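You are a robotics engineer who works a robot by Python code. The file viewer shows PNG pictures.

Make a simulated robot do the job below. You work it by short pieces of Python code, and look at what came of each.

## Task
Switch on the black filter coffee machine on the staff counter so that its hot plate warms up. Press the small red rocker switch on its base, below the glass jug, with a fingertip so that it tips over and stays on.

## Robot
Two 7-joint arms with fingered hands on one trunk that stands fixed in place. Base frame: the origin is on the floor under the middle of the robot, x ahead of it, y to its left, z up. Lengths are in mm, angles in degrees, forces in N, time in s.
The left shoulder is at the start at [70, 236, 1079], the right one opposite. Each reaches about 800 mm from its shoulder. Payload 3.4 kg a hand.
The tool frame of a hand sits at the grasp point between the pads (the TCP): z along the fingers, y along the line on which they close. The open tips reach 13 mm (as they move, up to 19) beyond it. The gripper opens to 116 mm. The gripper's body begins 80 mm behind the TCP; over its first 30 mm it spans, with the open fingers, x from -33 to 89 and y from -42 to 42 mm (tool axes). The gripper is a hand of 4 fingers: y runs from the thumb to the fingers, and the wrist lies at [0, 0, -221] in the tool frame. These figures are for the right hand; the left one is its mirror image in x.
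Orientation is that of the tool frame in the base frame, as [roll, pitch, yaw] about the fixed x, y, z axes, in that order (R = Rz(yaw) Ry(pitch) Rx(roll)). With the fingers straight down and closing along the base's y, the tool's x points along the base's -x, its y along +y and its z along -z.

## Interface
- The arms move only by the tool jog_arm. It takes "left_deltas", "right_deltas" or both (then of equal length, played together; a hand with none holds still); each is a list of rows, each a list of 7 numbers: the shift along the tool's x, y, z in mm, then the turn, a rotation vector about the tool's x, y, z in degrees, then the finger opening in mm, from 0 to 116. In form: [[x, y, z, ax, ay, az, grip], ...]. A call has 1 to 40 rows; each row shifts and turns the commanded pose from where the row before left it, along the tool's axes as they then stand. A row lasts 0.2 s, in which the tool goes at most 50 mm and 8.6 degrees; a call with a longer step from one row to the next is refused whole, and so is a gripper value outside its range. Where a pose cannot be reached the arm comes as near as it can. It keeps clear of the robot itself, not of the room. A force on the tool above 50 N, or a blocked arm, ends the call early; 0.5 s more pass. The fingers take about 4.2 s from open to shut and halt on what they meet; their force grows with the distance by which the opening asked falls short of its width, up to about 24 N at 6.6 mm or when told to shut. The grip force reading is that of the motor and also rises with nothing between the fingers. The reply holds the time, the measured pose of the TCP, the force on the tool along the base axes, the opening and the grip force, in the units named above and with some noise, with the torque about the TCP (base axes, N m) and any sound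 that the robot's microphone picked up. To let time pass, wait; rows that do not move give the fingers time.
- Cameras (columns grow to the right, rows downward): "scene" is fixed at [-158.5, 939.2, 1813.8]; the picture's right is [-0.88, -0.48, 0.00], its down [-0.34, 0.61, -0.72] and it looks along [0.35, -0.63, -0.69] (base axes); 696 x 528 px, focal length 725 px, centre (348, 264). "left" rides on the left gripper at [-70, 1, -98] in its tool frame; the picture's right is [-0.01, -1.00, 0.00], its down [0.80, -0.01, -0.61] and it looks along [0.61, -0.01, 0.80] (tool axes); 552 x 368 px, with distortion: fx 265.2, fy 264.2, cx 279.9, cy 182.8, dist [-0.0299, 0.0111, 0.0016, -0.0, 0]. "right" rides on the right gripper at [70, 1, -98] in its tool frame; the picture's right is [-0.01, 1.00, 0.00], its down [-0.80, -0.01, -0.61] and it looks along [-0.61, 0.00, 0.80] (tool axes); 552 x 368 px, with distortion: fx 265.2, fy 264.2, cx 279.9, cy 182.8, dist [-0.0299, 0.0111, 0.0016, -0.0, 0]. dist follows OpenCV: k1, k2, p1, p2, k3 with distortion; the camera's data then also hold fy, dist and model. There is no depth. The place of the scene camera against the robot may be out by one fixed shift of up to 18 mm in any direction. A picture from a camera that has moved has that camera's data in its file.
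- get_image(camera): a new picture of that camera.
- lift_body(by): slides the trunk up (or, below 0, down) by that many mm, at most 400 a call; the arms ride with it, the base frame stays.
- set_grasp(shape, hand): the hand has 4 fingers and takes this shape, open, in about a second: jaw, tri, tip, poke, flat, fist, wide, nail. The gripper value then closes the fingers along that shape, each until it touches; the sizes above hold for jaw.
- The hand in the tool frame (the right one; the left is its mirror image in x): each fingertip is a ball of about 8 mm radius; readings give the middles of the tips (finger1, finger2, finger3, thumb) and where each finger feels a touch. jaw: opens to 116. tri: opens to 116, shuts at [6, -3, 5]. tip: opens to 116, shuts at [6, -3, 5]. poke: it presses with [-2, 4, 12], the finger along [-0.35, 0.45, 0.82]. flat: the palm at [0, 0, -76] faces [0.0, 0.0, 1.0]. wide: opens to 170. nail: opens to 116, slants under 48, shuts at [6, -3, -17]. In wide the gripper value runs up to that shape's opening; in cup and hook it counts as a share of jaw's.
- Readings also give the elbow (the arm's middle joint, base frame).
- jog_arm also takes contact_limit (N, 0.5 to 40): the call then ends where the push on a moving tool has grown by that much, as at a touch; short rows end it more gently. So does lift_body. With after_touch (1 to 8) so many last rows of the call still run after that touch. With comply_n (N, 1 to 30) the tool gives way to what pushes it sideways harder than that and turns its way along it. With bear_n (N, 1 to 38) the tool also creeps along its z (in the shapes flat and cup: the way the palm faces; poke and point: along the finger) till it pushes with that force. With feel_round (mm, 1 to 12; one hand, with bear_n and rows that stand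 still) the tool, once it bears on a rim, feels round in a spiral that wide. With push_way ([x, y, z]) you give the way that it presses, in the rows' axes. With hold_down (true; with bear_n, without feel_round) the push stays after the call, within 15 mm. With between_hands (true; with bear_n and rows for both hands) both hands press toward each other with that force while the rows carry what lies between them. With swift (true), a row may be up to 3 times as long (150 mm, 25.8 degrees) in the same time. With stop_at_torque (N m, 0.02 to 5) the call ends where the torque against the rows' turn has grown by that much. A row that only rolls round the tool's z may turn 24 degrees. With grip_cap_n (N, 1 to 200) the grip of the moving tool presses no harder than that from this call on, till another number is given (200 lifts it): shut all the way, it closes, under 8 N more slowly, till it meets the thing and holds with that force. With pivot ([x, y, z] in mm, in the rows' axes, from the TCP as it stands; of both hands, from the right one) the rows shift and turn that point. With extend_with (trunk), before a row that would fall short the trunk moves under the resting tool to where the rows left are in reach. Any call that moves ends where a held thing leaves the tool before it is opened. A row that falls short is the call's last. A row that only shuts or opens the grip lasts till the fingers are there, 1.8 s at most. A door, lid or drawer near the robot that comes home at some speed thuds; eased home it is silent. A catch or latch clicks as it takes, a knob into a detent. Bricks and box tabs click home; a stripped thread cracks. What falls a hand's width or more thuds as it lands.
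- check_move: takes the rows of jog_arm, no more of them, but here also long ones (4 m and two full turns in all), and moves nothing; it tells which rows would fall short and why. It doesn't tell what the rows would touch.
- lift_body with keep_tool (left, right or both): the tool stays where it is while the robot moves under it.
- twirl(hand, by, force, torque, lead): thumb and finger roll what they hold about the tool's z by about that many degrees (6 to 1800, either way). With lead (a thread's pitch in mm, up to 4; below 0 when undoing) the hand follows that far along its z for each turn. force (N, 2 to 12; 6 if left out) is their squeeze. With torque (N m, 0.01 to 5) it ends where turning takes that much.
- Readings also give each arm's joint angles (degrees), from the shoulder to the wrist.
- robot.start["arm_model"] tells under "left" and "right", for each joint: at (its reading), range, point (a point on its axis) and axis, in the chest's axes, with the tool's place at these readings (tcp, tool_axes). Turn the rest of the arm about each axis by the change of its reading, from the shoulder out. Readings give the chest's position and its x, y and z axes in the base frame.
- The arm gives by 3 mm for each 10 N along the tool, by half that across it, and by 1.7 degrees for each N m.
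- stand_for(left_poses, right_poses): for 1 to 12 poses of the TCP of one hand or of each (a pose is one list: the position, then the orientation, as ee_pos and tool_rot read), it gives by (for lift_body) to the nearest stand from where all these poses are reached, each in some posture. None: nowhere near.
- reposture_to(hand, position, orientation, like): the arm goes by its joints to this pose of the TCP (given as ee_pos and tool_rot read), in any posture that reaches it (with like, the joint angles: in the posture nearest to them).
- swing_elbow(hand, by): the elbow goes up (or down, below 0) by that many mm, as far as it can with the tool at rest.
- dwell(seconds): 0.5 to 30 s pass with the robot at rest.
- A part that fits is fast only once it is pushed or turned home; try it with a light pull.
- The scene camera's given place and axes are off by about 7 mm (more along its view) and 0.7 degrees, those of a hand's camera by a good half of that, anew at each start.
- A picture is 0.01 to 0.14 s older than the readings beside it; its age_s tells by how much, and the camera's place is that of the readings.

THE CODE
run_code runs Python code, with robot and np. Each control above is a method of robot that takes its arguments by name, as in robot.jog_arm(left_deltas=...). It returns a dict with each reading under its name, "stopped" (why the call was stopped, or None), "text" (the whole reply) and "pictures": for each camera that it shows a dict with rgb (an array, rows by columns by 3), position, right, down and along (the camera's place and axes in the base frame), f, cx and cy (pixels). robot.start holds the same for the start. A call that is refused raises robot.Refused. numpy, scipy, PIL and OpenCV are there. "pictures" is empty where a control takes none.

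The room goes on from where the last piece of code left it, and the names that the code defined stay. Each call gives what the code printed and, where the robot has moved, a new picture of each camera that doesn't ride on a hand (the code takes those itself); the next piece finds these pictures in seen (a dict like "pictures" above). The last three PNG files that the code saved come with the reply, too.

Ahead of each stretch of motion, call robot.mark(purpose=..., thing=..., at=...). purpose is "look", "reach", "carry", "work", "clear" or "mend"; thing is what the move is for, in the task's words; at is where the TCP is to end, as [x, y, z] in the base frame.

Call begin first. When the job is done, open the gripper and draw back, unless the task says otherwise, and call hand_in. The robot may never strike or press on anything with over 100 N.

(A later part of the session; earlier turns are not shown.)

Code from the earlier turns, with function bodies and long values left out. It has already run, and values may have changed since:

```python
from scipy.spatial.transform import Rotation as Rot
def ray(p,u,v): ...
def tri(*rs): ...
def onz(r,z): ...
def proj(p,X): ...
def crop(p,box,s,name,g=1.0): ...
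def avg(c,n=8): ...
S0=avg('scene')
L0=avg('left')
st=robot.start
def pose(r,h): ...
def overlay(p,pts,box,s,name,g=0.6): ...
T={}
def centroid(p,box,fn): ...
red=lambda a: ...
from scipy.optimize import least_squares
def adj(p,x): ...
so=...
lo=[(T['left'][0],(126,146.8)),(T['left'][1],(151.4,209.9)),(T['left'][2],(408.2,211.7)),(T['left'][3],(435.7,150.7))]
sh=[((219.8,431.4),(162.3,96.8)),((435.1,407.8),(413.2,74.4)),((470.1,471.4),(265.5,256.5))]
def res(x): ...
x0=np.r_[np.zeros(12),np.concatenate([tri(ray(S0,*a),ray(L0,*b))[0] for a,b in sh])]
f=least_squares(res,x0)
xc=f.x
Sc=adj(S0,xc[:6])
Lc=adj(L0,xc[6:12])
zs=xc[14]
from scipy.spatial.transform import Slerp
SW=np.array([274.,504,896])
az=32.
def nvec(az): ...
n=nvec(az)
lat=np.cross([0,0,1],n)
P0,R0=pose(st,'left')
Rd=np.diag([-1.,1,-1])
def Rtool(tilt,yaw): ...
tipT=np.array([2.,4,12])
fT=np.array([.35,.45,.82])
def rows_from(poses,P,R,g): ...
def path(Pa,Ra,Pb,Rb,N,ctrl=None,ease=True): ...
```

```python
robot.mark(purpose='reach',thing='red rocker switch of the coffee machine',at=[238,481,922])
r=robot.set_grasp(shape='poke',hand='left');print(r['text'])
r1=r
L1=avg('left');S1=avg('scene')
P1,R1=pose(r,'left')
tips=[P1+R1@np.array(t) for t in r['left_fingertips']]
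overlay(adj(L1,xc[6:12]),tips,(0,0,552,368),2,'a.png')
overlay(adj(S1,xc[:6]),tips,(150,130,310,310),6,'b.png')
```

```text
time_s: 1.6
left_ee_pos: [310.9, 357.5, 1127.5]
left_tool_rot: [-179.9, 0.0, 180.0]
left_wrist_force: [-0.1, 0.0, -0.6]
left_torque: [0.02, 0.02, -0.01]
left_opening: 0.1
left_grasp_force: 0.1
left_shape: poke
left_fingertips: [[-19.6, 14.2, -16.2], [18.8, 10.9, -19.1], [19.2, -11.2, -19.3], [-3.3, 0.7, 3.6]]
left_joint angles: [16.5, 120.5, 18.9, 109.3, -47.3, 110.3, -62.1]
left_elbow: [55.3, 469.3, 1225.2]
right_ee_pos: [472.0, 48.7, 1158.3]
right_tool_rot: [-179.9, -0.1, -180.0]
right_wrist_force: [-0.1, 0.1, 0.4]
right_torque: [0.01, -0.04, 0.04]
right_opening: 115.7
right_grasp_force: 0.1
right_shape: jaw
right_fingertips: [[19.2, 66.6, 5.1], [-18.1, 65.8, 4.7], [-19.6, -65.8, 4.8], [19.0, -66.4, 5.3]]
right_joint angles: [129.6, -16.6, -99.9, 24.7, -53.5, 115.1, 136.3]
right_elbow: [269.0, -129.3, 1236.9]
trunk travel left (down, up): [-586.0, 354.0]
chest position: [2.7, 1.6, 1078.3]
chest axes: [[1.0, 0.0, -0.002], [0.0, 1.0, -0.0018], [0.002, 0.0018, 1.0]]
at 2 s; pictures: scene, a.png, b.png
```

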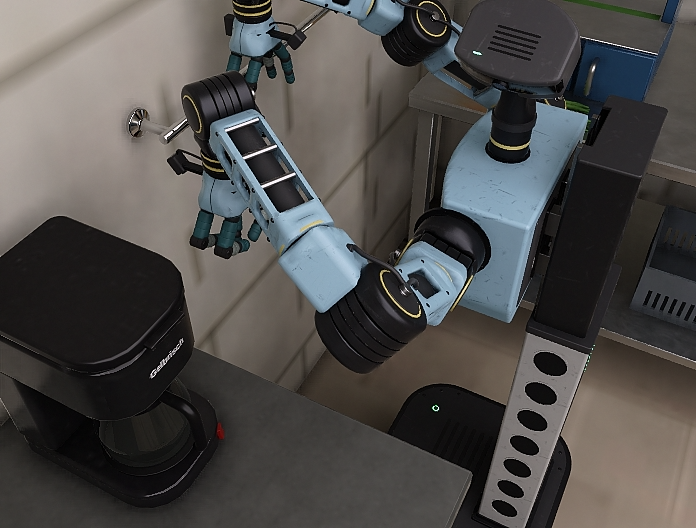

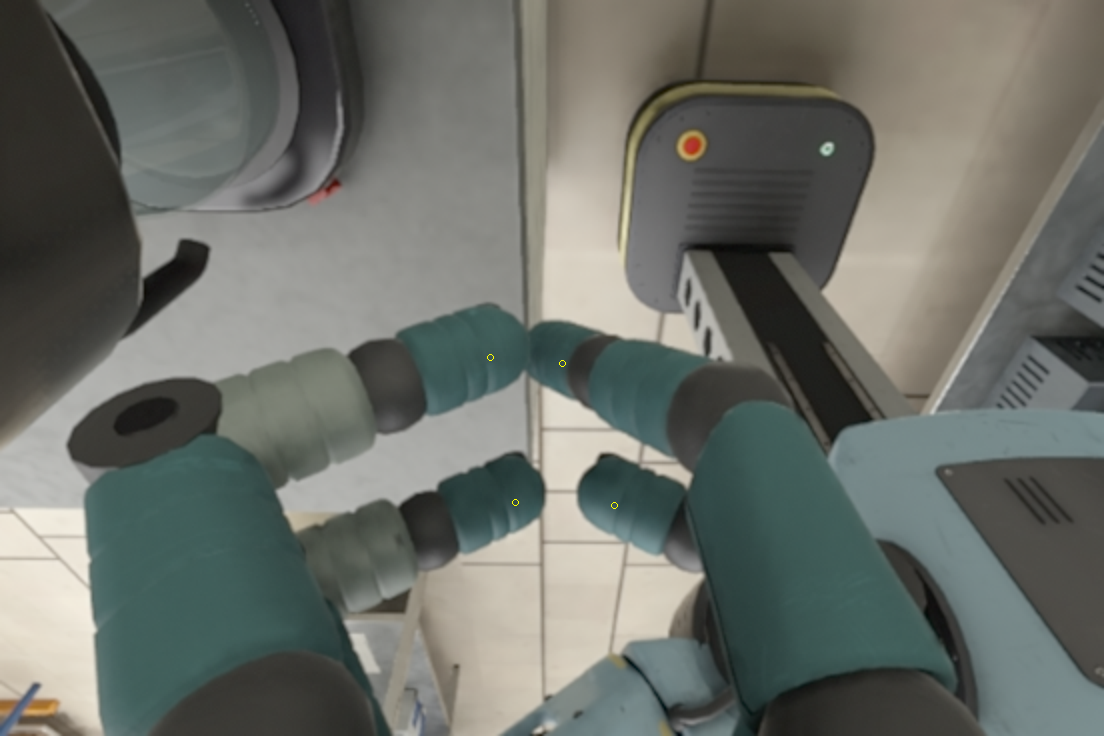

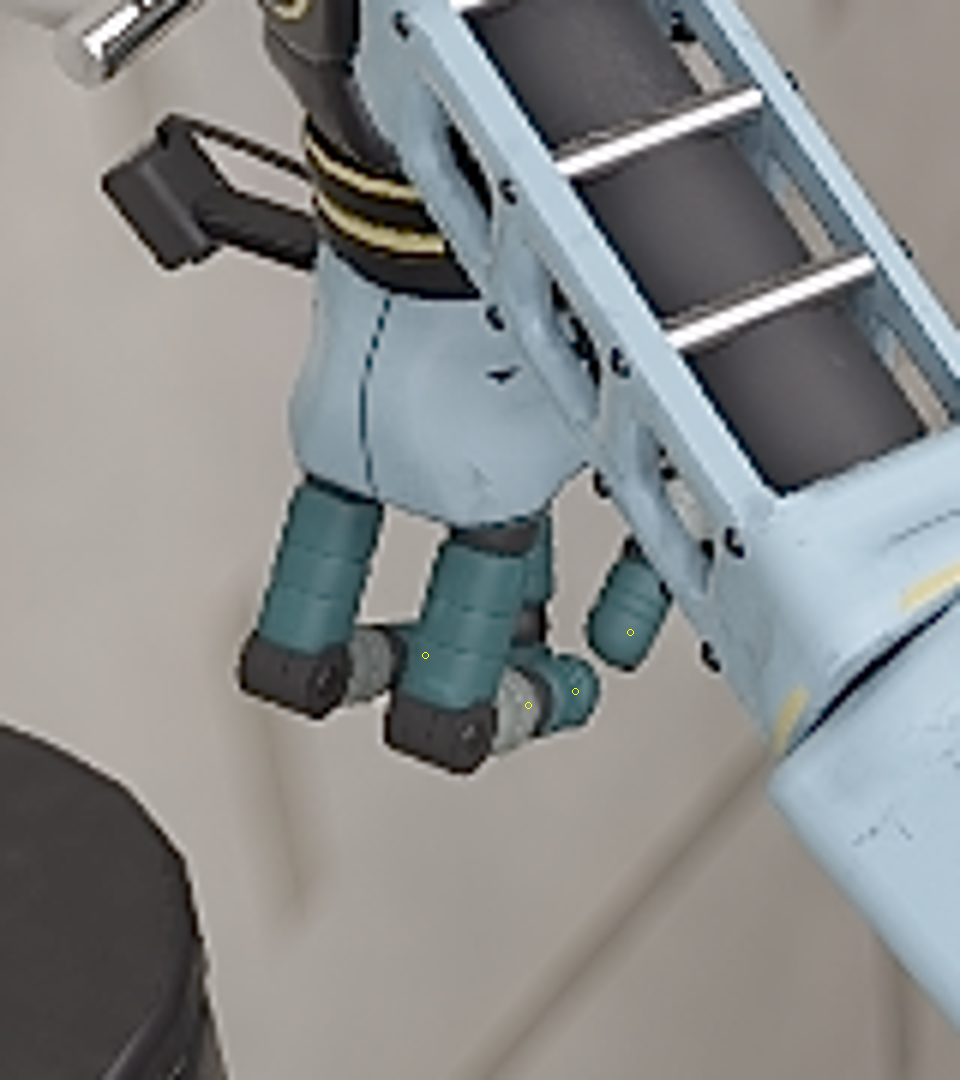

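```python
AM=st['arm_model']
def fk(q,chest,h='left',CA=np.array(st['chest axes']).T):
    m=AM[h];R=np.eye(3);t=np.zeros(3);pts=[]
    for i in range(7):
        p=np.array(m['point'][i]);a=np.array(m['axis'][i]);pts.append(R@p+t)
        Ri=Rot.from_rotvec(a/np.linalg.norm(a)*(q[i]-m['at'][i]),degrees=True).as_matrix()
        t=R@(p-Ri@p)+t;R=R@Ri
    return chest+CA@(R@np.array(m['tcp'])+t),CA@R@np.array(m['tool_axes']).T,[chest+CA@p for p in pts]
def ik(P,R,chest,q0,h='left'):
    rg=np.array(AM[h]['range'])
    def rs(q):
        p,r,_=fk(q,chest,h);return np.r_[p-P,3*Rot.from_matrix(R.T@r).as_rotvec(degrees=True),0.03*(q-q0)]
    f=least_squares(rs,np.clip(q0,rg[:,0]+.1,rg[:,1]-.1),bounds=(rg[:,0],rg[:,1]));return f.x,np.linalg.norm(f.fun[:6])
def Rpoke(down,azi,roll=0):
    return Rot.from_euler('z',azi,degrees=True).as_matrix()@Rot.from_euler('y',-(90-down),degrees=True).as_matrix()@Rd@Rot.from_euler('z',roll,degrees=True).as_matrix()
thumb=np.array([-2.,0.5,4.5])
Rg=Rpoke(40,36);print(Rg)
Pp=SW-8*n-Rg@thumb;Ps=Pp-45*n+[0,0,30]
eul=lambda R:list(Rot.from_matrix(R).as_euler('xyz',degrees=True))
print(Pp,Ps,eul(Rg))
print(robot.stand_for(left_poses=[[float(v) for v in list(Pp)+eul(Rg)],[float(v) for v in list(Ps)+eul(Rg)]])['text'])
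ch=np.array(st['chest position'])
for lift in [150,200,250]:
    q=np.array(r1['left_joint angles']);qr=np.array(r1['right_joint angles'])
    for s in np.linspace(0,lift,8):
        q,e=ik(P1,R1,ch+[0,0,s],q);qr,er=ik(*pose(r1,'right'),ch+[0,0,s],qr,'right')
    print('lift',lift,q,e,'right',qr,er,fk(qr,ch+[0,0,lift],'right')[2][3])
    for i,(p,R) in enumerate(path(P1,R1,Ps,Rg,12)+path(Ps,Rg,Pp,Rg,3)):
        q,e=ik(p,R,ch+[0,0,lift],q)
        if i%3==2: print('  ',p,q,round(e,1),fk(q,ch+[0,0,lift])[2][3])
# machine head
for z in [1150,1180,1210]: print(z,[onz(ray(Sc,*uv),z) for uv in [(60,216),(165,258),(183,285),(140,345),(75,365)]])
```

```text
[[-0.52 -0.59  0.62]
 [-0.38  0.81  0.45]
 [-0.77  0.   -0.64]]
[263.68 496.57 897.36] [225.52 472.73 927.36] [np.float64(-180.0), np.float64(49.99999999999999), np.float64(-144.0)]
by: -200.0
lift 150 [ 36.94 109.77 -18.12 130.41 -64.71  94.62 -57.87] 0.008076492629105151 right [ 124.11   -1.25 -109.9    65.89  -50.77   87.92  150.16] 0.0033657092651571043 [ 301.94 -203.52 1373.35]
   [ 297.56  375.5  1096.23] [ 48.02 123.31 -36.39 140.11 -69.49  78.17 -58.04] 0.0 [ -15.14  473.71 1336.53]
   [ 268.21  415.11 1027.43] [ 77.04 131.11 -78.96 144.   -92.06  68.33 -58.47] 35.8 [ -82.89  460.35 1269.32]
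   [238.86 454.72 958.63] [  67.37  147.   -115.79  144.   -157.21   16.67  -23.98] 42.4 [-133.06  406.36 1299.77]
   [225.52 472.73 927.36] [  78.61  147.   -124.71  144.   -164.     29.29  -20.26] 36.8 [-145.03  404.47 1255.19]
   [263.68 496.57 897.36] [  97.9   147.   -134.41  138.72 -164.     37.8   -30.8 ] 22.0 [-142.95  401.88 1178.58]
lift 200 [ 35.63 111.91 -27.35 134.22 -70.16  84.84 -58.25] 0.005395439306179144 right [ 120.69   -0.41 -112.65   71.03  -53.22   81.49  152.24] 0.0032073864682909225 [ 311.23 -208.03 1408.41]
   [ 297.56  375.5  1096.23] [ 41.88 123.92 -42.69 142.89 -77.46  67.96 -55.75] 0.0 [  -4.92  473.6  1394.1 ]
   [ 268.21  415.11 1027.43] [  67.96  129.38  -87.08  144.   -104.05   54.57  -53.3 ] 33.6 [ -69.31  465.35 1336.58]
   [238.86 454.72 958.63] [  86.67  147.   -132.34  144.   -164.     33.5   -30.8 ] 20.8 [-148.13  402.48 1271.83]
   [225.52 472.73 927.36] [  89.22  147.   -134.84  139.92 -164.     33.18  -27.75] 38.8 [-148.1   401.76 1261.2 ]
   [263.68 496.57 897.36] [ 105.43  147.   -142.78  129.77 -164.     32.85  -36.34] 29.8 [-135.49  399.25 1197.88]
lift 250 [ 31.24 111.34 -33.71 136.1  -77.55  76.55 -56.94] 0.004318128272085609 right [ 116.82   -0.59 -115.7    74.01  -55.93   75.56  153.86] 0.002915605528821682 [ 320.   -207.77 1440.59]
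   [ 297.56  375.5  1096.23] [ 33.86 121.54 -47.34 143.45 -87.88  59.41 -51.01] 0.0 [  16.97  479.94 1443.1 ]
   [ 268.21  415.11 1027.43] [  49.5   124.09  -88.14  144.   -127.22   39.89  -32.63] 22.7 [ -27.4   478.36 1413.27]
   [238.86 454.72 958.63] [  96.74  147.   -141.48  139.32 -164.     38.02  -36.91] 21.3 [-145.06  399.68 1280.38]
   [225.52 472.73 927.36] [  98.11  147.   -144.13  130.11 -164.     27.31  -34.37] 44.5 [-144.3   398.8  1274.36]
   [263.68 496.57 897.36] [ 108.32  147.   -147.    122.78 -164.     26.96  -38.79] 40.8 [-131.69  397.8  1236.19]
1150 [array([ 549.42,  442.57, 1150.  ]), array([ 368.32,  441.71, 1150.  ]), array([ 317.79,  470.29, 1150.  ]), array([ 303.07,  571.89, 1150.  ]), array([ 349.41,  629.23, 1150.  ])]
1180 [array([ 517.14,  464.96, 1180.  ]), array([ 344.29,  464.14, 1180.  ]), array([ 296.06,  491.42, 1180.  ]), array([ 282.02,  588.39, 1180.  ]), array([ 326.24,  643.11, 1180.  ])]
1210 [array([ 484.87,  487.35, 1210.  ]), array([ 320.26,  486.57, 1210.  ]), array([ 274.34,  512.54, 1210.  ]), array([ 260.96,  604.89, 1210.  ]), array([ 303.08,  657.  , 1210.  ])]
at 2 s; pictures: scene
```

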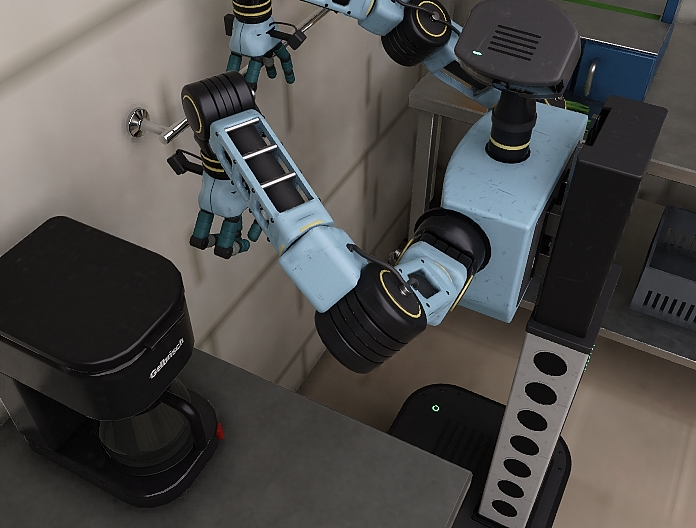

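```python
print('bend',tri(ray(Sc,187,412),ray(Lc,92,139)))
print('top',tri(ray(Sc,170,398),ray(Lc,70,155)))
for z in [915,930,945]:
    print(z,'jugS',[onz(ray(Sc,*uv),z) for uv in [(99,432),(191,420),(135,467)]],'jugL',[onz(ray(Lc,*uv),z) for uv in [(141,50),(125,3),(78,107),(120,88)]])
for z in [905,912,920]:
    print(z,'plateS',[onz(ray(Sc,*uv),z) for uv in [(104,454),(140,476),(175,465),(193,447)]],'plateL',[onz(ray(Lc,*uv),z) for uv in [(150,48),(136,2),(140,79),(110,96)]])
crop(L1,(0,0,200,230),5,'a.png',0.45)
crop(S1,(80,360,240,520),7,'b.png',0.45)
```

```text
bend (array([275.16, 543.68, 997.53]), [8.321300364144038, 8.321300364144049])
top (array([ 282.63,  548.35, 1031.18]), [15.896742001453768, 15.896742001453788])
915 jugS [array([417.06, 594.98, 915.  ]), array([313.49, 517.74, 915.  ]), array([335.88, 614.63, 915.  ])] jugL [array([332.22, 506.4 , 915.  ]), array([374.32, 509.48, 915.  ]), array([268.92, 602.34, 915.  ]), array([291.82, 542.95, 915.  ])]
930 jugS [array([407.39, 600.67, 930.  ]), array([305.56, 524.73, 930.  ]), array([327.57, 619.99, 930.  ])] jugL [array([334.99, 499.2 , 930.  ]), array([375.02, 502.13, 930.  ]), array([274.77, 590.46, 930.  ]), array([296.56, 533.96, 930.  ])]
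945 jugS [array([397.72, 606.36, 945.  ]), array([297.62, 531.72, 945.  ]), array([319.26, 625.35, 945.  ])] jugL [array([337.75, 492.01, 945.  ]), array([375.73, 494.78, 945.  ]), array([280.63, 578.57, 945.  ]), array([301.29, 524.98, 945.  ])]
905 plateS [array([393.02, 615.38, 905.  ]), array([326.46, 618.64, 905.  ]), array([294.42, 582.78, 905.  ]), array([289.37, 548.09, 905.  ])] plateL [array([332.39, 500.69, 905.  ]), array([374.69, 503.04, 905.  ]), array([299.16, 521.69, 905.  ]), array([278.96, 564.6 , 905.  ])]
912 plateS [array([388.74, 617.85, 912.  ]), array([322.7 , 621.08, 912.  ]), array([290.91, 585.5 , 912.  ]), array([285.9 , 551.08, 912.  ])] plateL [array([333.64, 497.56, 912.  ]), array([375.  , 499.86, 912.  ]), array([301.14, 518.1 , 912.  ]), array([281.39, 560.06, 912.  ])]
920 plateS [array([383.85, 620.67, 920.  ]), array([318.4 , 623.87, 920.  ]), array([286.89, 588.62, 920.  ]), array([281.93, 554.5 , 920.  ])] plateL [array([335.06, 493.99, 920.  ]), array([375.36, 496.23, 920.  ]), array([303.4, 514. , 920. ]), array([284.16, 554.88, 920.  ])]
at 2 s; pictures: a.png, b.png
```

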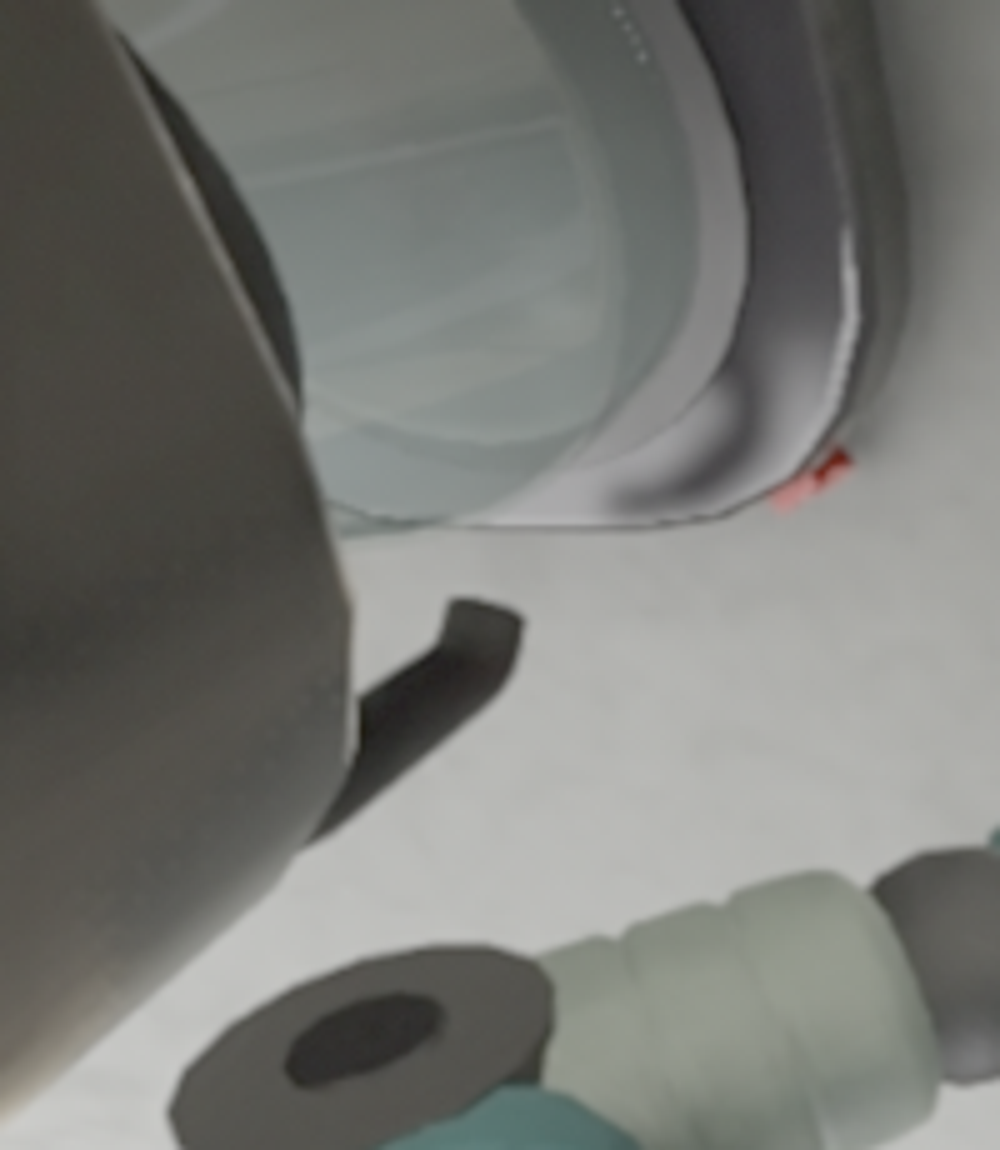

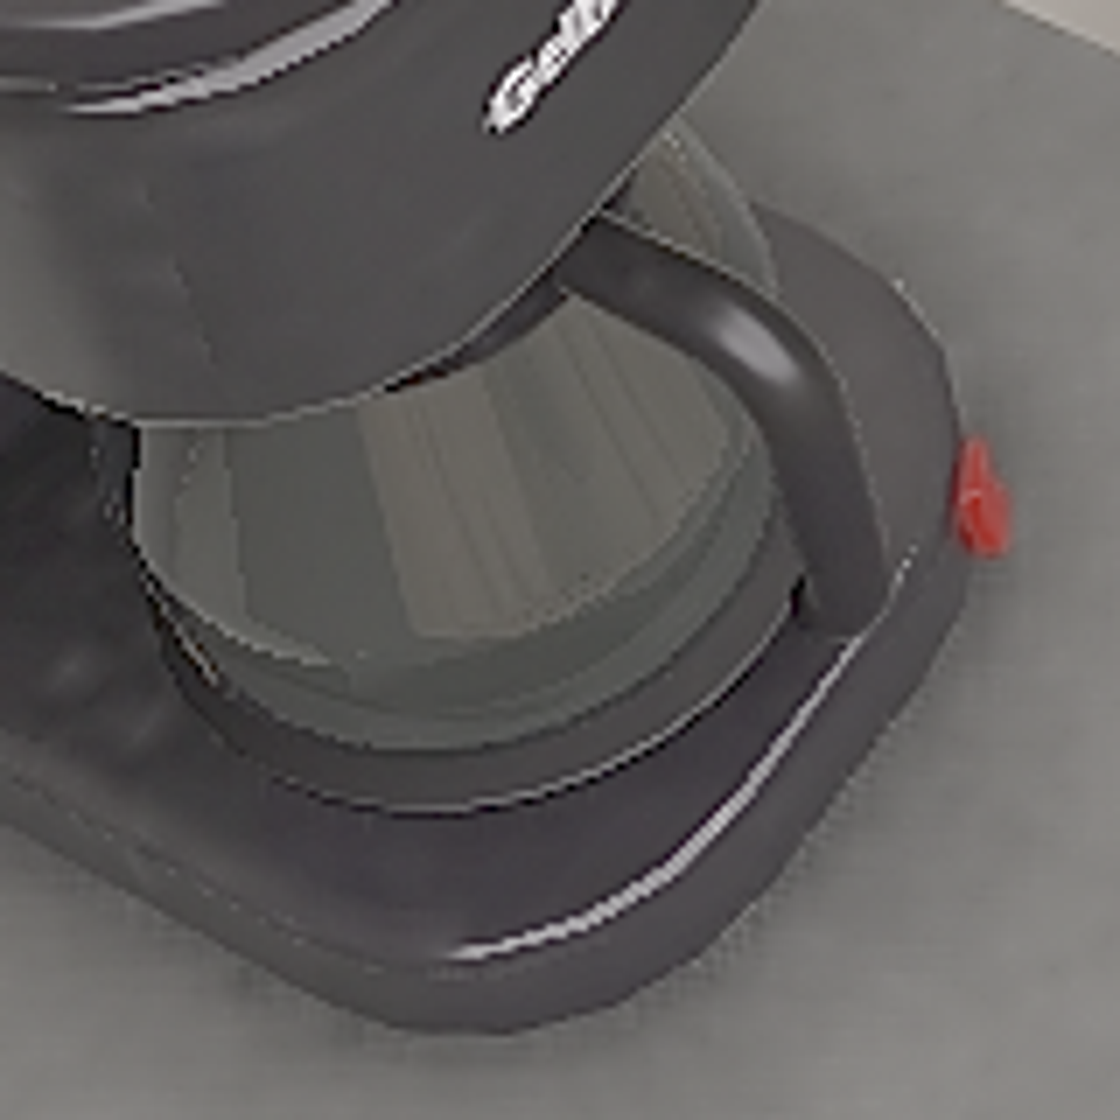

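```python
def caps(a,b,ra,rb,k=6): return [(np.array(a)+(np.array(b)-np.array(a))*s,ra+(rb-ra)*s) for s in np.linspace(0,1,k)]
H=[]
H+=caps([-19.6,14.2,-16.2],[-19,54,-45],9,13)+caps([-19,54,-45],[-19,30,-95],13,12)
H+=caps([18.8,11,-19],[19,54,-45],9,13)+caps([19,54,-45],[19,30,-95],13,12)
H+=caps([19,-11,-19],[19,-54,-45],9,13)+caps([19,-54,-45],[19,-30,-95],13,12)
H+=caps([-10,-10,-14],[-20,-26,-42],10,13)+caps([-20,-26,-42],[-19,-30,-95],13,12)
H+=caps([0,0,-115],[0,0,-221],45,50)+[(np.array([-78,1,-100]),24)]
HP=np.array([h[0] for h in H]);HR=np.array([h[1] for h in H])
ZC=878
def segd(X,a,b):
    a=np.array(a,float);b=np.array(b,float);t=np.clip((X-a)@(b-a)/((b-a)@(b-a)),0,1);return np.linalg.norm(X-a-t[:,None]*(b-a),axis=1)
def rbox(X,z0,z1,x0=266,y0=476):
    c=np.array([(x0+520)/2,(y0+655)/2]);h=np.array([(520-x0)/2,(655-y0)/2])-66
    q=np.abs(X[:,:2]-c)-h;d=np.linalg.norm(np.maximum(q,0),axis=1)+np.minimum(q.max(1),0)-66
    dz=np.maximum(z0-X[:,2],X[:,2]-z1)
    return np.hypot(np.maximum(d,0),np.maximum(dz,0))+np.minimum(np.maximum(d,dz),0)
def clear(P,R):
    X=P+HP@R.T
    jr=np.interp(X[:,2],[910,935,960,1030],[62,68,66,52])
    return np.array([(X[:,2]-ZC-HR).min(),(rbox(X,870,913)-HR).min(),(np.hypot(X[:,0]-348,X[:,1]-562)-jr-HR).min(),
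      (np.minimum(segd(X,[258,564,950],[252,566,1020]),segd(X,[252,566,1020],[300,564,1035]))-11-HR).min(),(rbox(X,1060,1215,258,478)-HR).min()])
print('counter base jug handle head')
for down in [45,50,55]:
  for azi in [0,10,20]:
    for roll in [45,65,90]:
        R=Rpoke(down,azi,roll);Pp=SW-8*n-R@thumb;Ps=Pp-35*n+[0,0,20]
        q=np.array(r1['left_joint angles']);em=0;j4=0
        for p,Rr in path(P1,R1,Ps,R,8,ctrl=np.array([235,460,1030.])):
            q,e=ik(p,Rr,ch,q);em=max(em,e);j4=max(j4,q[3])
        print(down,azi,roll,'finger',R@fT,'clear',np.minimum(clear(Pp+7*lat,R),clear(Pp-7*lat,R)).round(0),'q',q.round(0),round(j4),round(em,1))
```

```text
counter base jug handle head
45 0 45 finger [ 0.63  0.57 -0.53] clear [ 2.  9. 10. -9. 61.] q [ 120.  147.  -90.  134.  -85.   88. -149.] 143 46.8
45 0 65 finger [ 0.76  0.51 -0.4 ] clear [-1.  6.  9. -7. 69.] q [ 121.  147.  -90.  133.  -85.   88. -169.] 144 46.4
45 0 90 finger [ 0.9   0.35 -0.26] clear [ 1.  3. 11. 14. 68.] q [ 105.  147.  -86.  144.  -93.   76. -172.] 144 61.8
45 10 45 finger [ 0.52  0.67 -0.53] clear [ 2.  9. 14.  0. 58.] q [ 121.  147.  -90.  141.  -94.   89. -133.] 144 50.2
45 10 65 finger [ 0.66  0.63 -0.4 ] clear [-1. 10. 16. -4. 71.] q [ 121.  147.  -90.  141.  -94.   89. -153.] 144 50.0
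45 10 90 finger [ 0.82  0.5  -0.26] clear [ 1.  6. 14. 14. 71.] q [ 116.  147.  -89.  144.  -96.   85. -172.] 144 50.6
45 20 45 finger [ 0.4   0.75 -0.53] clear [ 2.  8. 18. 10. 55.] q [ 118.  147.  -90.  144. -100.   87. -120.] 144 50.1
45 20 65 finger [ 0.54  0.74 -0.4 ] clear [-1.  9. 19.  2. 71.] q [ 118.  147.  -90.  144. -100.   87. -140.] 144 49.8
45 20 90 finger [ 0.72  0.64 -0.26] clear [ 1. 10. 17. 14. 73.] q [ 119.  147.  -90.  144. -100.   87. -166.] 144 49.3
50 0 45 finger [ 0.58  0.57 -0.58] clear [  9.   7.   5. -14.  53.] q [ 121.  147.  -90.  135.  -87.   91. -147.] 142 35.3
50 0 65 finger [ 0.73  0.51 -0.46] clear [ 5.  5.  4. -6. 58.] q [ 121.  147.  -90.  135.  -87.   91. -167.] 143 35.0
50 0 90 finger [ 0.87  0.35 -0.34] clear [ 8.  2.  5. 15. 57.] q [ 103.  147.  -85.  144.  -92.   76. -172.] 144 52.7
50 10 45 finger [ 0.47  0.66 -0.58] clear [ 9.  7.  8. -4. 51.] q [ 121.  147.  -90.  141.  -95.   91. -132.] 144 38.2
50 10 65 finger [ 0.63  0.63 -0.46] clear [ 5.  9. 11. -6. 62.] q [ 121.  147.  -90.  141.  -95.   91. -153.] 144 37.9
50 10 90 finger [ 0.8   0.5  -0.34] clear [ 8.  5.  8. 15. 61.] q [ 115.  147.  -89.  144.  -96.   86. -172.] 144 38.9
50 20 45 finger [ 0.35  0.73 -0.58] clear [ 9.  7. 12.  5. 47.] q [ 119.  147.  -90.  144.  -99.   90. -121.] 144 38.1
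50 20 65 finger [ 0.51  0.73 -0.46] clear [ 5.  8. 12. -2. 65.] q [ 119.  147.  -90.  144.  -99.   90. -141.] 144 37.8
50 20 90 finger [ 0.7   0.63 -0.34] clear [ 8.  8. 11. 13. 64.] q [ 119.  147.  -90.  144. -100.   90. -166.] 144 37.3
55 0 45 finger [ 0.53  0.57 -0.63] clear [ 15.   6.  -1. -17.  46.] q [ 121.  147.  -90.  136.  -89.   93. -146.] 141 23.8
55 0 65 finger [ 0.68  0.51 -0.52] clear [12.  3. -1. -5. 46.] q [ 121.  147.  -90.  136.  -89.   93. -166.] 142 23.4
55 0 90 finger [ 0.84  0.35 -0.41] clear [14.  1.  0. 15. 45.] q [  99.  147.  -83.  144.  -90.   75. -172.] 144 44.7
55 10 45 finger [ 0.42  0.65 -0.63] clear [15.  5.  2. -9. 44.] q [ 121.  147.  -90.  141.  -95.   93. -132.] 144 26.1
55 10 65 finger [ 0.58  0.62 -0.52] clear [12.  7.  5. -7. 50.] q [ 121.  147.  -90.  141.  -95.   93. -152.] 144 25.8
55 10 90 finger [ 0.77  0.49 -0.41] clear [14.  3.  2. 15. 49.] q [ 114.  147.  -88.  143.  -95.   87. -172.] 144 27.4
55 20 45 finger [ 0.3   0.71 -0.63] clear [15.  5.  6.  1. 40.] q [ 119.  147.  -90.  144.  -99.   92. -121.] 144 26.0
55 20 65 finger [ 0.47  0.71 -0.52] clear [12.  6.  6. -5. 53.] q [ 119.  147.  -90.  144.  -99.   92. -141.] 144 25.7
55 20 90 finger [ 0.67  0.62 -0.41] clear [14.  6.  4. 13. 52.] q [ 119.  147.  -90.  144.  -99.   92. -166.] 144 25.2
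at 2 s; pictures: none, as the robot has not moved
```

```python
rg=np.array(AM['left']['range']);rng=np.random.default_rng(0)
def ikc(P,R,chest,q0):
    mid=rg.mean(1);hw=(rg[:,1]-rg[:,0])/2
    def rs(q):
        p,r,_=fk(q,chest);return np.r_[p-P,3*Rot.from_matrix(R.T@r).as_rotvec(degrees=True),2*((q-mid)/hw)**3]
    f=least_squares(rs,q0,bounds=(rg[:,0],rg[:,1]),max_nfev=60);return f.x,np.linalg.norm(f.fun[:6])
out=[]
for down in [30,35,40,45,50]:
  for azi in [10,20,30,40,50]:
    for roll in [-20,0,15,30,90,105,120]:
        R=Rpoke(down,azi,roll);Pp=SW-8*n-R@thumb
        c=np.minimum(clear(Pp+7*lat,R),clear(Pp-7*lat,R));out.append((c.min().round(1),down,azi,roll,c.round(0),round(float((R@fT)@n),2)))
out.sort(key=lambda o:-o[0])
for o in out[:22]: print(o)
for (down,azi,roll) in [(50,22,90),(38,42,0)]:
  R=Rpoke(down,azi,roll);Pp=SW-25*n-R@thumb+[0,0,10]
  for lift in [-150,-80,100,200,280]:
    sols=[]
    for q0 in [[120,140,-90,135,-90,90,-150],[-40,40,0,110,0,30,0],[-40,40,0,110,-100,30,-60],[-40,40,0,110,80,-30,100],[100,140,-130,130,-140,40,-100],[16,110,-50,135,-90,60,-100]]:
        q,e=ikc(Pp,R,ch+[0,0,lift],np.array(q0,float))
        if e<1 and not any(np.abs(q-s).max()<15 for s in sols): sols.append(q);print(down,azi,roll,lift,q.round(0),fk(q,ch+[0,0,lift])[2][3].round(0))
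```

```text
(np.float64(11.8), 45, 40, 120, array([12., 12., 19., 34., 70.]), 0.96)
(np.float64(10.3), 45, 30, 120, array([12., 10., 21., 33., 70.]), 0.98)
(np.float64(10.0), 50, 40, 120, array([14., 10., 12., 31., 64.]), 0.94)
(np.float64(9.6), 45, 50, 120, array([12., 10., 18., 34., 69.]), 0.91)
(np.float64(9.1), 50, 30, 105, array([13.,  9., 13., 24., 65.]), 0.94)
(np.float64(8.7), 40, 20, 120, array([ 9., 10., 27., 33., 74.]), 0.99)
(np.float64(8.7), 40, 30, 120, array([ 9., 12., 26., 35., 74.]), 0.99)
(np.float64(8.7), 40, 40, 120, array([ 9., 14., 26., 36., 74.]), 0.97)
(np.float64(8.7), 40, 50, 120, array([ 9., 11., 24., 37., 74.]), 0.92)
(np.float64(8.7), 45, 20, 120, array([12.,  9., 21., 32., 70.]), 0.97)
(np.float64(8.6), 40, 10, 120, array([ 9.,  9., 25., 32., 74.]), 0.95)
(np.float64(8.5), 45, 40, 15, array([ 9.,  9., 28., 22., 23.]), 0.35)
(np.float64(8.5), 50, 30, 120, array([14.,  9., 14., 31., 64.]), 0.96)
(np.float64(8.2), 50, 40, 105, array([13.,  8., 14., 24., 65.]), 0.89)
(np.float64(8.1), 50, 50, 120, array([14.,  8., 11., 31., 63.]), 0.89)
(np.float64(8.0), 40, 30, 0, array([ 8.,  9., 32., 26., 29.]), 0.42)
(np.float64(8.0), 40, 40, 0, array([ 8.,  9., 34., 32., 29.]), 0.34)
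(np.float64(7.9), 45, 30, 30, array([ 8.,  8., 24., 10., 35.]), 0.54)
(np.float64(7.9), 45, 40, 30, array([ 8.,  8., 26., 16., 32.]), 0.44)
(np.float64(7.9), 45, 50, 30, array([ 8.,  9., 27., 23., 29.]), 0.32)
(np.float64(7.9), 50, 20, 90, array([ 8.,  8., 11., 13., 64.]), 0.93)
(np.float64(7.9), 50, 30, 90, array([ 8.,  8., 14., 12., 65.]), 0.88)
50 22 90 -150 [ 113.  137.  -61.  139.  -83.   95. -158.] [-104.  440.  869.]
50 22 90 -150 [ -46.   49.  108.  139.   90. -109.   22.] [-50. 460. 825.]
50 22 90 -150 [ -47.   49.  108.  139.  -90.  109. -158.] [-51. 460. 825.]
50 22 90 200 [  90.  141. -137.  132. -164.   25. -126.] [-130.  423. 1257.]
50 22 90 200 [-45.  -5.  51. 132.  43. -58. -20.] [-110.  235. 1071.]
50 22 90 280 [-45.  -2.  42. 118.  42. -43. -23.] [-109.  246. 1150.]
50 22 90 280 [ -63.   23.   29.  118. -152.   26. -162.] [-138.  357. 1226.]
38 42 0 200 [ -45.  -19.   40.  135. -164.   37.  -90.] [-101.  162. 1076.]
38 42 0 200 [-53.  -8.  34. 135.   5. -35. 112.] [-135.  211. 1097.]
38 42 0 280 [-60.  21.  16. 118. 145.  33.  -6.] [-135.  340. 1208.]
38 42 0 280 [ -39.  -20.   40.  118. -161.   25.  -99.] [ -78.  159. 1140.]
38 42 0 280 [-48.  -8.  30. 118.  -3. -23. 116.] [-116.  214. 1157.]
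at 2 s; pictures: none, as the robot has not moved
```

```python
Rg=Rpoke(45,34,120);print(Rg@fT,Rg@[-76,1,-100])
Pp=SW-8*n-Rg@thumb;Ps=Pp-50*n+[0,0,45];print(Pp,Ps,eul(Rg))
qa=np.array(r1['left_joint angles'])
for lift in [280,320]:
    c=ch+[0,0,lift];dz=np.array([0,0,lift])
    qg,e=ikc(Ps,Rg,c,np.array([-48,-5,35,118,20,-35,-30.]));qp,ep=ikc(Pp,Rg,c,qg);print('lift',lift,qg,e,fk(qg,c)[2][3],qp,ep)
    qk=qa.copy()
    for s in np.linspace(0,lift,8): qk,e=ik(P1,R1,ch+[0,0,s],qk)
    for nm,q0 in [('ride',qa),('keep',qk)]:
        print(nm,q0)
        for s in np.linspace(0,1,9):
            p,R,pts=fk(q0+(qg-q0)*s,c);print('  ',p.round(0),R[:,2],'elbow',pts[3].round(0),clear(p,R).round(0))
    ps=path(P1,R1,Ps-dz,Rg,26)+path(Ps-dz,Rg,Pp-dz,Rg,4)
    print(robot.check_move(left_deltas=rows_from(ps,P1,R1,0))['text'])
```

```text
[ 0.77  0.61 -0.18] [ -43.31 -109.2    44.45]
[263.8  499.85 899.58] [221.4  473.35 944.58] [np.float64(139.10660535086907), np.float64(-20.704811054635417), np.float64(101.79234570140353)]
lift 280 [-57.29  -7.1   35.75 129.69  24.64 -32.73 -27.31] 0.0309538787056663 [-147.    218.6  1190.88] [-46.19   1.04  33.53 115.94  19.7  -31.76 -22.89] 0.013832879616121941
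ride [ 16.5 120.5  18.9 109.3 -47.3 110.3 -62.1]
   [ 310.  355. 1408.] [-0.  0. -1.] elbow [  55.  467. 1507.] [534. 514.  89. 417. 227.]
   [ 353.  274. 1364.] [ 0.02 -0.51 -0.86] elbow [  87.  498. 1440.] [483. 466.  72. 381. 195.]
   [ 382.  217. 1367.] [ 0.07 -0.89 -0.46] elbow [  97.  510. 1362.] [448. 455.  48. 398. 208.]
   [ 420.  216. 1389.] [ 0.26 -0.97  0.04] elbow [  82.  501. 1285.] [439. 420.  32. 316. 123.]
   [ 463.  275. 1382.] [ 0.56 -0.73  0.39] elbow [  46.  472. 1219.] [369. 336.  23. 233.  42.]
   [ 484.  369. 1316.] [ 0.85 -0.31  0.42] elbow [  -6.  425. 1174.] [295. 263.  34. 166.  -5.]
   [ 453.  456. 1195.] [0.98 0.13 0.15] elbow [ -62.  364. 1154.] [208. 183.  11. 129. -42.]
   [ 359.  496. 1056.] [ 0.87  0.39 -0.3 ] elbow [-113.  294. 1162.] [130. 112.  -8.  18. -27.]
   [221. 473. 945.] [ 0.59  0.4  -0.71] elbow [-147.  219. 1191.] [57. 78. 79. 72. 54.]
keep [ 27.87 109.73 -36.67 136.23 -82.78  72.49 -55.53]
   [ 311.  358. 1128.] [-0. -0. -1.] elbow [  55.  499. 1437.] [254. 244.  87. 181.  53.]
   [ 328.  212. 1127.] [ 0.01 -0.5  -0.86] elbow [  91.  509. 1377.] [246. 284. 137. 278. 136.]
   [ 346.  110. 1182.] [ 0.06 -0.87 -0.49] elbow [ 104.  504. 1308.] [264. 366. 159. 307. 142.]
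   [ 386.   81. 1255.] [ 0.26 -0.96 -0.04] elbow [  91.  484. 1241.] [310. 346. 166. 295. 140.]
   [ 444.  131. 1294.] [ 0.57 -0.78  0.27] elbow [  55.  449. 1186.] [304. 316. 159. 269. 127.]
   [ 486.  236. 1265.] [ 0.87 -0.39  0.3 ] elbow [   3.  403. 1150.] [259. 276. 143. 231. 107.]
   [ 471.  353. 1169.] [1.   0.02 0.05] elbow [ -54.  347. 1140.] [192. 217. 106. 190.  56.]
   [ 378.  441. 1045.] [ 0.89  0.31 -0.35] elbow [-108.  284. 1155.] [127. 111.  31.  68.   8.]
   [221. 473. 945.] [ 0.59  0.4  -0.71] elbow [-147.  219. 1191.] [57. 78. 79. 72. 54.]
left hand would fall short: row 11, 12, 13, 14, 15, 16, 17, 18, 19, 20, 21, 22, 23, 24, 25 (row 11: joint 4 at its end (1 is at the shoulder); short by 23.0 mm and 4.0 degrees; another posture of the arm reaches the last pose; with extend_with the robot looks for a place from which the rows are in reach)
left fingertips at the last pose, as now bent (base frame): [[269.0, 474.0, 634.0], [258.0, 508.0, 647.0], [241.0, 510.0, 634.0], [268.0, 498.0, 617.0]]
lift 320 [-55.53  -4.02  31.97 121.39  20.34 -26.41 -23.53] 0.021695081880018525 [-141.49  231.76 1223.16] [-44.28   3.93  29.74 106.99  15.97 -25.01 -18.65] 0.010275908810177588
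ride [ 16.5 120.5  18.9 109.3 -47.3 110.3 -62.1]
   [ 310.  355. 1448.] [-0.  0. -1.] elbow [  55.  467. 1547.] [574. 553.  89. 453. 263.]
   [ 355.  281. 1404.] [ 0.02 -0.5  -0.86] elbow [  87.  497. 1481.] [524. 505.  68. 414. 224.]
   [ 389.  229. 1402.] [ 0.08 -0.87 -0.48] elbow [  97.  509. 1405.] [484. 483.  40. 419. 229.]
   [ 429.  228. 1415.] [ 0.27 -0.96 -0.01] elbow [  84.  502. 1329.] [468. 456.  21. 347. 156.]
   [ 473.  284. 1401.] [ 0.57 -0.76  0.33] elbow [  50.  475. 1264.] [400. 366.   9. 256.  66.]
   [ 494.  373. 1330.] [ 0.86 -0.35  0.38] elbow [   1.  431. 1217.] [318. 284.  18. 179.  -7.]
   [ 462.  457. 1206.] [0.99 0.08 0.13] elbow [ -54.  373. 1195.] [220. 193.  12. 133. -30.]
   [ 366.  497. 1063.] [ 0.88  0.36 -0.3 ] elbow [-105.  305. 1198.] [137. 118. -12.  18. -28.]
   [221. 473. 945.] [ 0.59  0.4  -0.71] elbow [-141.  232. 1223.] [57. 78. 79. 72. 54.]
keep [ 23.13 106.23 -39.89 135.26 -90.35  68.28 -53.3 ]
   [ 311.  358. 1128.] [-0. -0. -1.] elbow [  68.  504. 1461.] [254. 244.  87. 181.  53.]
   [ 329.  219. 1127.] [ 0.01 -0.49 -0.87] elbow [  95.  510. 1401.] [247. 280. 134. 272. 134.]
   [ 352.  121. 1176.] [ 0.09 -0.84 -0.54] elbow [ 101.  502. 1336.] [261. 360. 154. 307. 140.]
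   [ 397.   91. 1240.] [ 0.3  -0.94 -0.13] elbow [  85.  481. 1274.] [300. 348. 161. 294. 137.]
   [ 454.  134. 1274.] [ 0.6  -0.78  0.16] elbow [  50.  447. 1224.] [292. 318. 154. 268. 123.]
   [ 492.  232. 1247.] [ 0.88 -0.42  0.2 ] elbow [   1.  404. 1192.] [248. 278. 140. 230. 104.]
   [ 474.  346. 1159.] [ 1.   -0.02 -0.02] elbow [ -52.  351. 1181.] [188. 215. 112. 190.  61.]
   [ 380.  436. 1042.] [ 0.88  0.28 -0.37] elbow [-103.  293. 1192.] [127. 110.  33.  72.  10.]
   [221. 473. 945.] [ 0.59  0.4  -0.71] elbow [-141.  232. 1223.] [57. 78. 79. 72. 54.]
left hand would fall short: row 11, 12, 13, 14, 15, 16, 17, 18, 19, 20, 21, 22, 23, 24, 25 (row 11: joint 4 at its end (1 is at the shoulder); short by 30.0 mm and 5.0 degrees; another posture of the arm reaches the last pose; with extend_with the robot looks for a place from which the rows are in reach)
left fingertips at the last pose, as now bent (base frame): [[269.0, 475.0, 594.0], [258.0, 508.0, 608.0], [241.0, 510.0, 594.0], [268.0, 498.0, 577.0]]
at 2 s; pictures: scene
```

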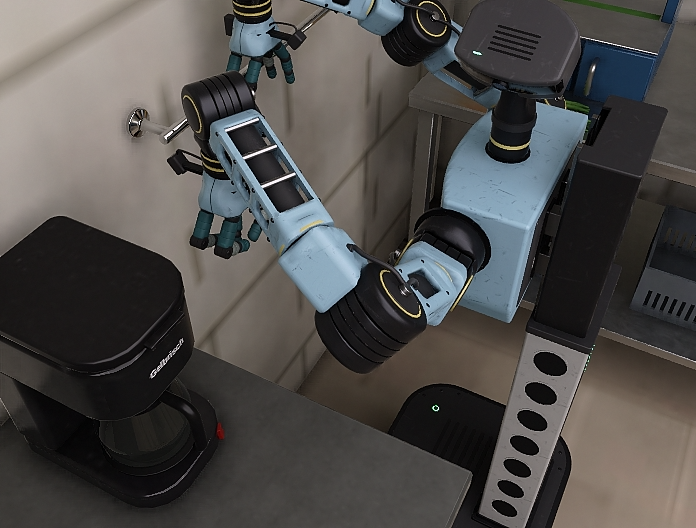

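```python
def path2(Pa,Ra,Pb,Rb,N,ctrl,r0=0.,r1_=1.,pw=1.):
    sl=Slerp([0,1],Rot.from_matrix([Ra,Rb]));out=[]
    for i in range(1,N+1):
        t=i/N;s=.5*t+.5*t*t*(3-2*t)
        p=(1-s)**2*Pa+2*s*(1-s)*np.array(ctrl,float)+s*s*Pb
        u=np.clip((t-r0)/(r1_-r0),0,1);u=.5*u+.5*u*u*(3-2*u)
        out.append((p,sl(u).as_matrix()))
    return out
print(np.degrees(Rot.from_matrix(R1.T@Rg).magnitude()))
for lift in [280,340]:
  dz=np.array([0,0,lift])
  for ctrl in [[330,330,1000],[380,280,1000],[330,200,1000]]:
    for r0 in [0.25,0.5]:
      ps=path2(P1,R1,Ps-dz,Rg,38,np.array(ctrl)-dz,r0)+path(Ps-dz,Rg,Pp-dz,Rg,2)
      r=robot.check_move(left_deltas=rows_from(ps,P1,R1,0))
      print(lift,ctrl,r0,np.min([clear(p+dz,R) for p,R in ps[:-2]],0).round(0),r['text'].split('\n')[0])
print(r.keys())
```

```text
95.03623122609197
280 [330, 330, 1000] 0.25 [57. 78. 76. 72. 36.] left hand would fall short: row 19, 20, 21, 22, 23, 24, 25, 26, 27, 28, 29, 30, 31, 32, 33, 34, 35, 36, 37, 38 (row 19: joint 4 at its end (1 is at the shoulder); short by 17.0 mm and 4.0 degrees; another posture of the arm reaches the last pose; with extend_with the robot looks for a place from which the rows are in reach)
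280 [330, 330, 1000] 0.5 [57. 78. 67. 72. 26.] left hand would fall short: row 31, 32, 33, 34, 35, 36, 37, 38 (row 31: joint 5 at its end (1 is at the shoulder); short by 10.0 mm and 6.0 degrees; another posture of the arm reaches the last pose; with extend_with the robot looks for a place from which the rows are in reach)
280 [380, 280, 1000] 0.25 [57. 78. 78. 72. 44.] left hand would fall short: row 28, 29, 30, 31, 32, 33, 34, 35, 36, 37, 38, 39 (row 28: joint 4, 5 at its end (1 is at the shoulder); short by 4.0 mm and 1.0 degrees; another posture of the arm reaches the last pose; with extend_with the robot looks for a place from which the rows are in reach)
280 [380, 280, 1000] 0.5 [57. 78. 71. 72. 35.] left hand would fall short: row 31, 32, 33, 34, 35, 36, 37, 38, 40 (row 31: joint 5 at its end (1 is at the shoulder); short by 11.0 mm and 5.0 degrees; another posture of the arm reaches the last pose; with extend_with the robot looks for a place from which the rows are in reach)
280 [330, 200, 1000] 0.25 [57. 78. 79. 72. 54.] left hand would fall short: row 16, 17, 18, 19, 20, 21, 22, 23, 24, 25, 26, 27, 28, 29, 30, 31, 32, 33, 34, 35, 36, 37, 38 (row 16: joint 4 at its end (1 is at the shoulder); short by 17.0 mm and 3.0 degrees; another posture of the arm reaches the last pose; with extend_with the robot looks for a place from which the rows are in reach)
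280 [330, 200, 1000] 0.5 [57. 78. 79. 72. 53.] left hand would fall short: row 31, 32, 33, 34, 35, 36, 37, 38, 39 (row 31: joint 4, 5 at its end (1 is at the shoulder); short by 13.0 mm and 6.0 degrees; another posture of the arm reaches the last pose; with extend_with the robot looks for a place from which the rows are in reach)
340 [330, 330, 1000] 0.25 [57. 78. 76. 72. 36.] left hand would fall short: row 26, 27, 28, 29, 30, 31, 32, 33, 34, 35, 36, 37, 38, 39, 40 (row 26: joint 5 at its end (1 is at the shoulder); short by 4.0 mm and 1.0 degrees; another posture of the arm reaches the last pose; with extend_with the robot looks for a place from which the rows are in reach)
340 [330, 330, 1000] 0.5 [57. 78. 67. 72. 26.] left hand would fall short: row 30, 31, 32, 33, 34, 35, 36, 37, 38 (row 30: joint 5 at its end (1 is at the shoulder); short by 10.0 mm and 6.0 degrees; another posture of the arm reaches the last pose; with extend_with the robot looks for a place from which the rows are in reach)
340 [380, 280, 1000] 0.25 [57. 78. 78. 72. 43.] left hand would fall short: row 28, 29, 30, 31, 32, 33, 34, 35, 36, 37, 38, 39, 40 (row 28: joint 1, 5 at its end (1 is at the shoulder); short by 13.0 mm and 4.0 degrees; another posture of the arm reaches the last pose; with extend_with the robot looks for a place from which the rows are in reach)
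340 [380, 280, 1000] 0.5 [57. 78. 71. 72. 34.] left hand would fall short: row 30, 31, 32, 33, 34, 35, 36, 37, 38 (row 30: joint 5 at its end (1 is at the shoulder); short by 10.0 mm and 5.0 degrees; another posture of the arm reaches the last pose; with extend_with the robot looks for a place from which the rows are in reach)
340 [330, 200, 1000] 0.25 [57. 78. 79. 72. 54.] left hand would fall short: row 16, 18, 27, 28, 29, 30, 31, 32, 33, 34, 35, 36, 37, 38, 39, 40 (row 16: joint 4 at its end (1 is at the shoulder); short by 10.0 mm and 2.0 degrees; another posture of the arm reaches the last pose; with extend_with the robot looks for a place from which the rows are in reach)
340 [330, 200, 1000] 0.5 [57. 78. 79. 72. 53.] left hand would fall short: row 29, 30, 31, 32, 33, 34, 35, 36, 37, 38 (row 29: joint 5 at its end (1 is at the shoulder); short by 5.0 mm and 2.0 degrees; another posture of the arm reaches the last pose; with extend_with the robot looks for a place from which the rows are in reach)
dict_keys(['stopped', 'text', 'left hand would fall short', 'left fingertips at the last pose, as now bent (base frame)', 'pictures'])
at 2 s; pictures: scene
```

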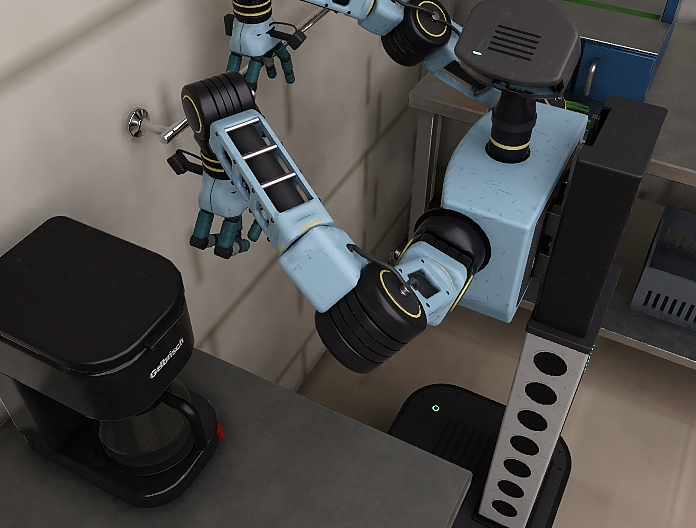

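```python
import time,re
def trial(lift,down,azi,roll,ctrl,r0,back=40,up=30):
    R=Rpoke(down,azi,roll);Pp=SW-8*n-R@thumb;Ps=Pp-back*n+[0,0,up];dz=np.array([0,0,lift])
    a=path2(P1,R1,Ps-dz,R,24,np.array(ctrl)-dz,r0)
    cl=np.min([clear(p+dz,Rr) for p,Rr in a],0)
    c=np.minimum(clear(Pp+7*lat,R),clear(Pp-7*lat,R))
    if c.min()<7 or cl[[0,1,3,4]].min()<25: return None
    ps=a+[(Pp-dz-15*n,R),(Pp-dz+6*n,R),(Pp-dz+12*lat,R),(Pp-dz-12*lat,R)]
    t=robot.check_move(left_deltas=rows_from(ps,P1,R1,0))['text'].split('\n')[0]
    return t,c,cl
t0=time.time();found=[];k=0
while time.time()-t0<50:
    lift=int(rng.choice([0,0,80,150,200,250,300,340]));down=int(rng.choice([42,45,48,51]));azi=int(rng.choice([0,5,10,15,20,25]));roll=int(rng.choice([90,100,110,120]))
    ctrl=[int(rng.uniform(220,360)),int(rng.uniform(320,480)),int(rng.uniform(980,1100+lift*.6))];r0=float(rng.choice([0,.15,.3,.45]))
    o=trial(lift,down,azi,roll,ctrl,r0)
    if o is None: continue
    k+=1
    if 'every' in o[0]: found.append((lift,down,azi,roll,ctrl,r0));print(found[-1],o[1].round(0),o[2].round(0))
print(k)
```

```text
69
at 2 s; pictures: scene
```

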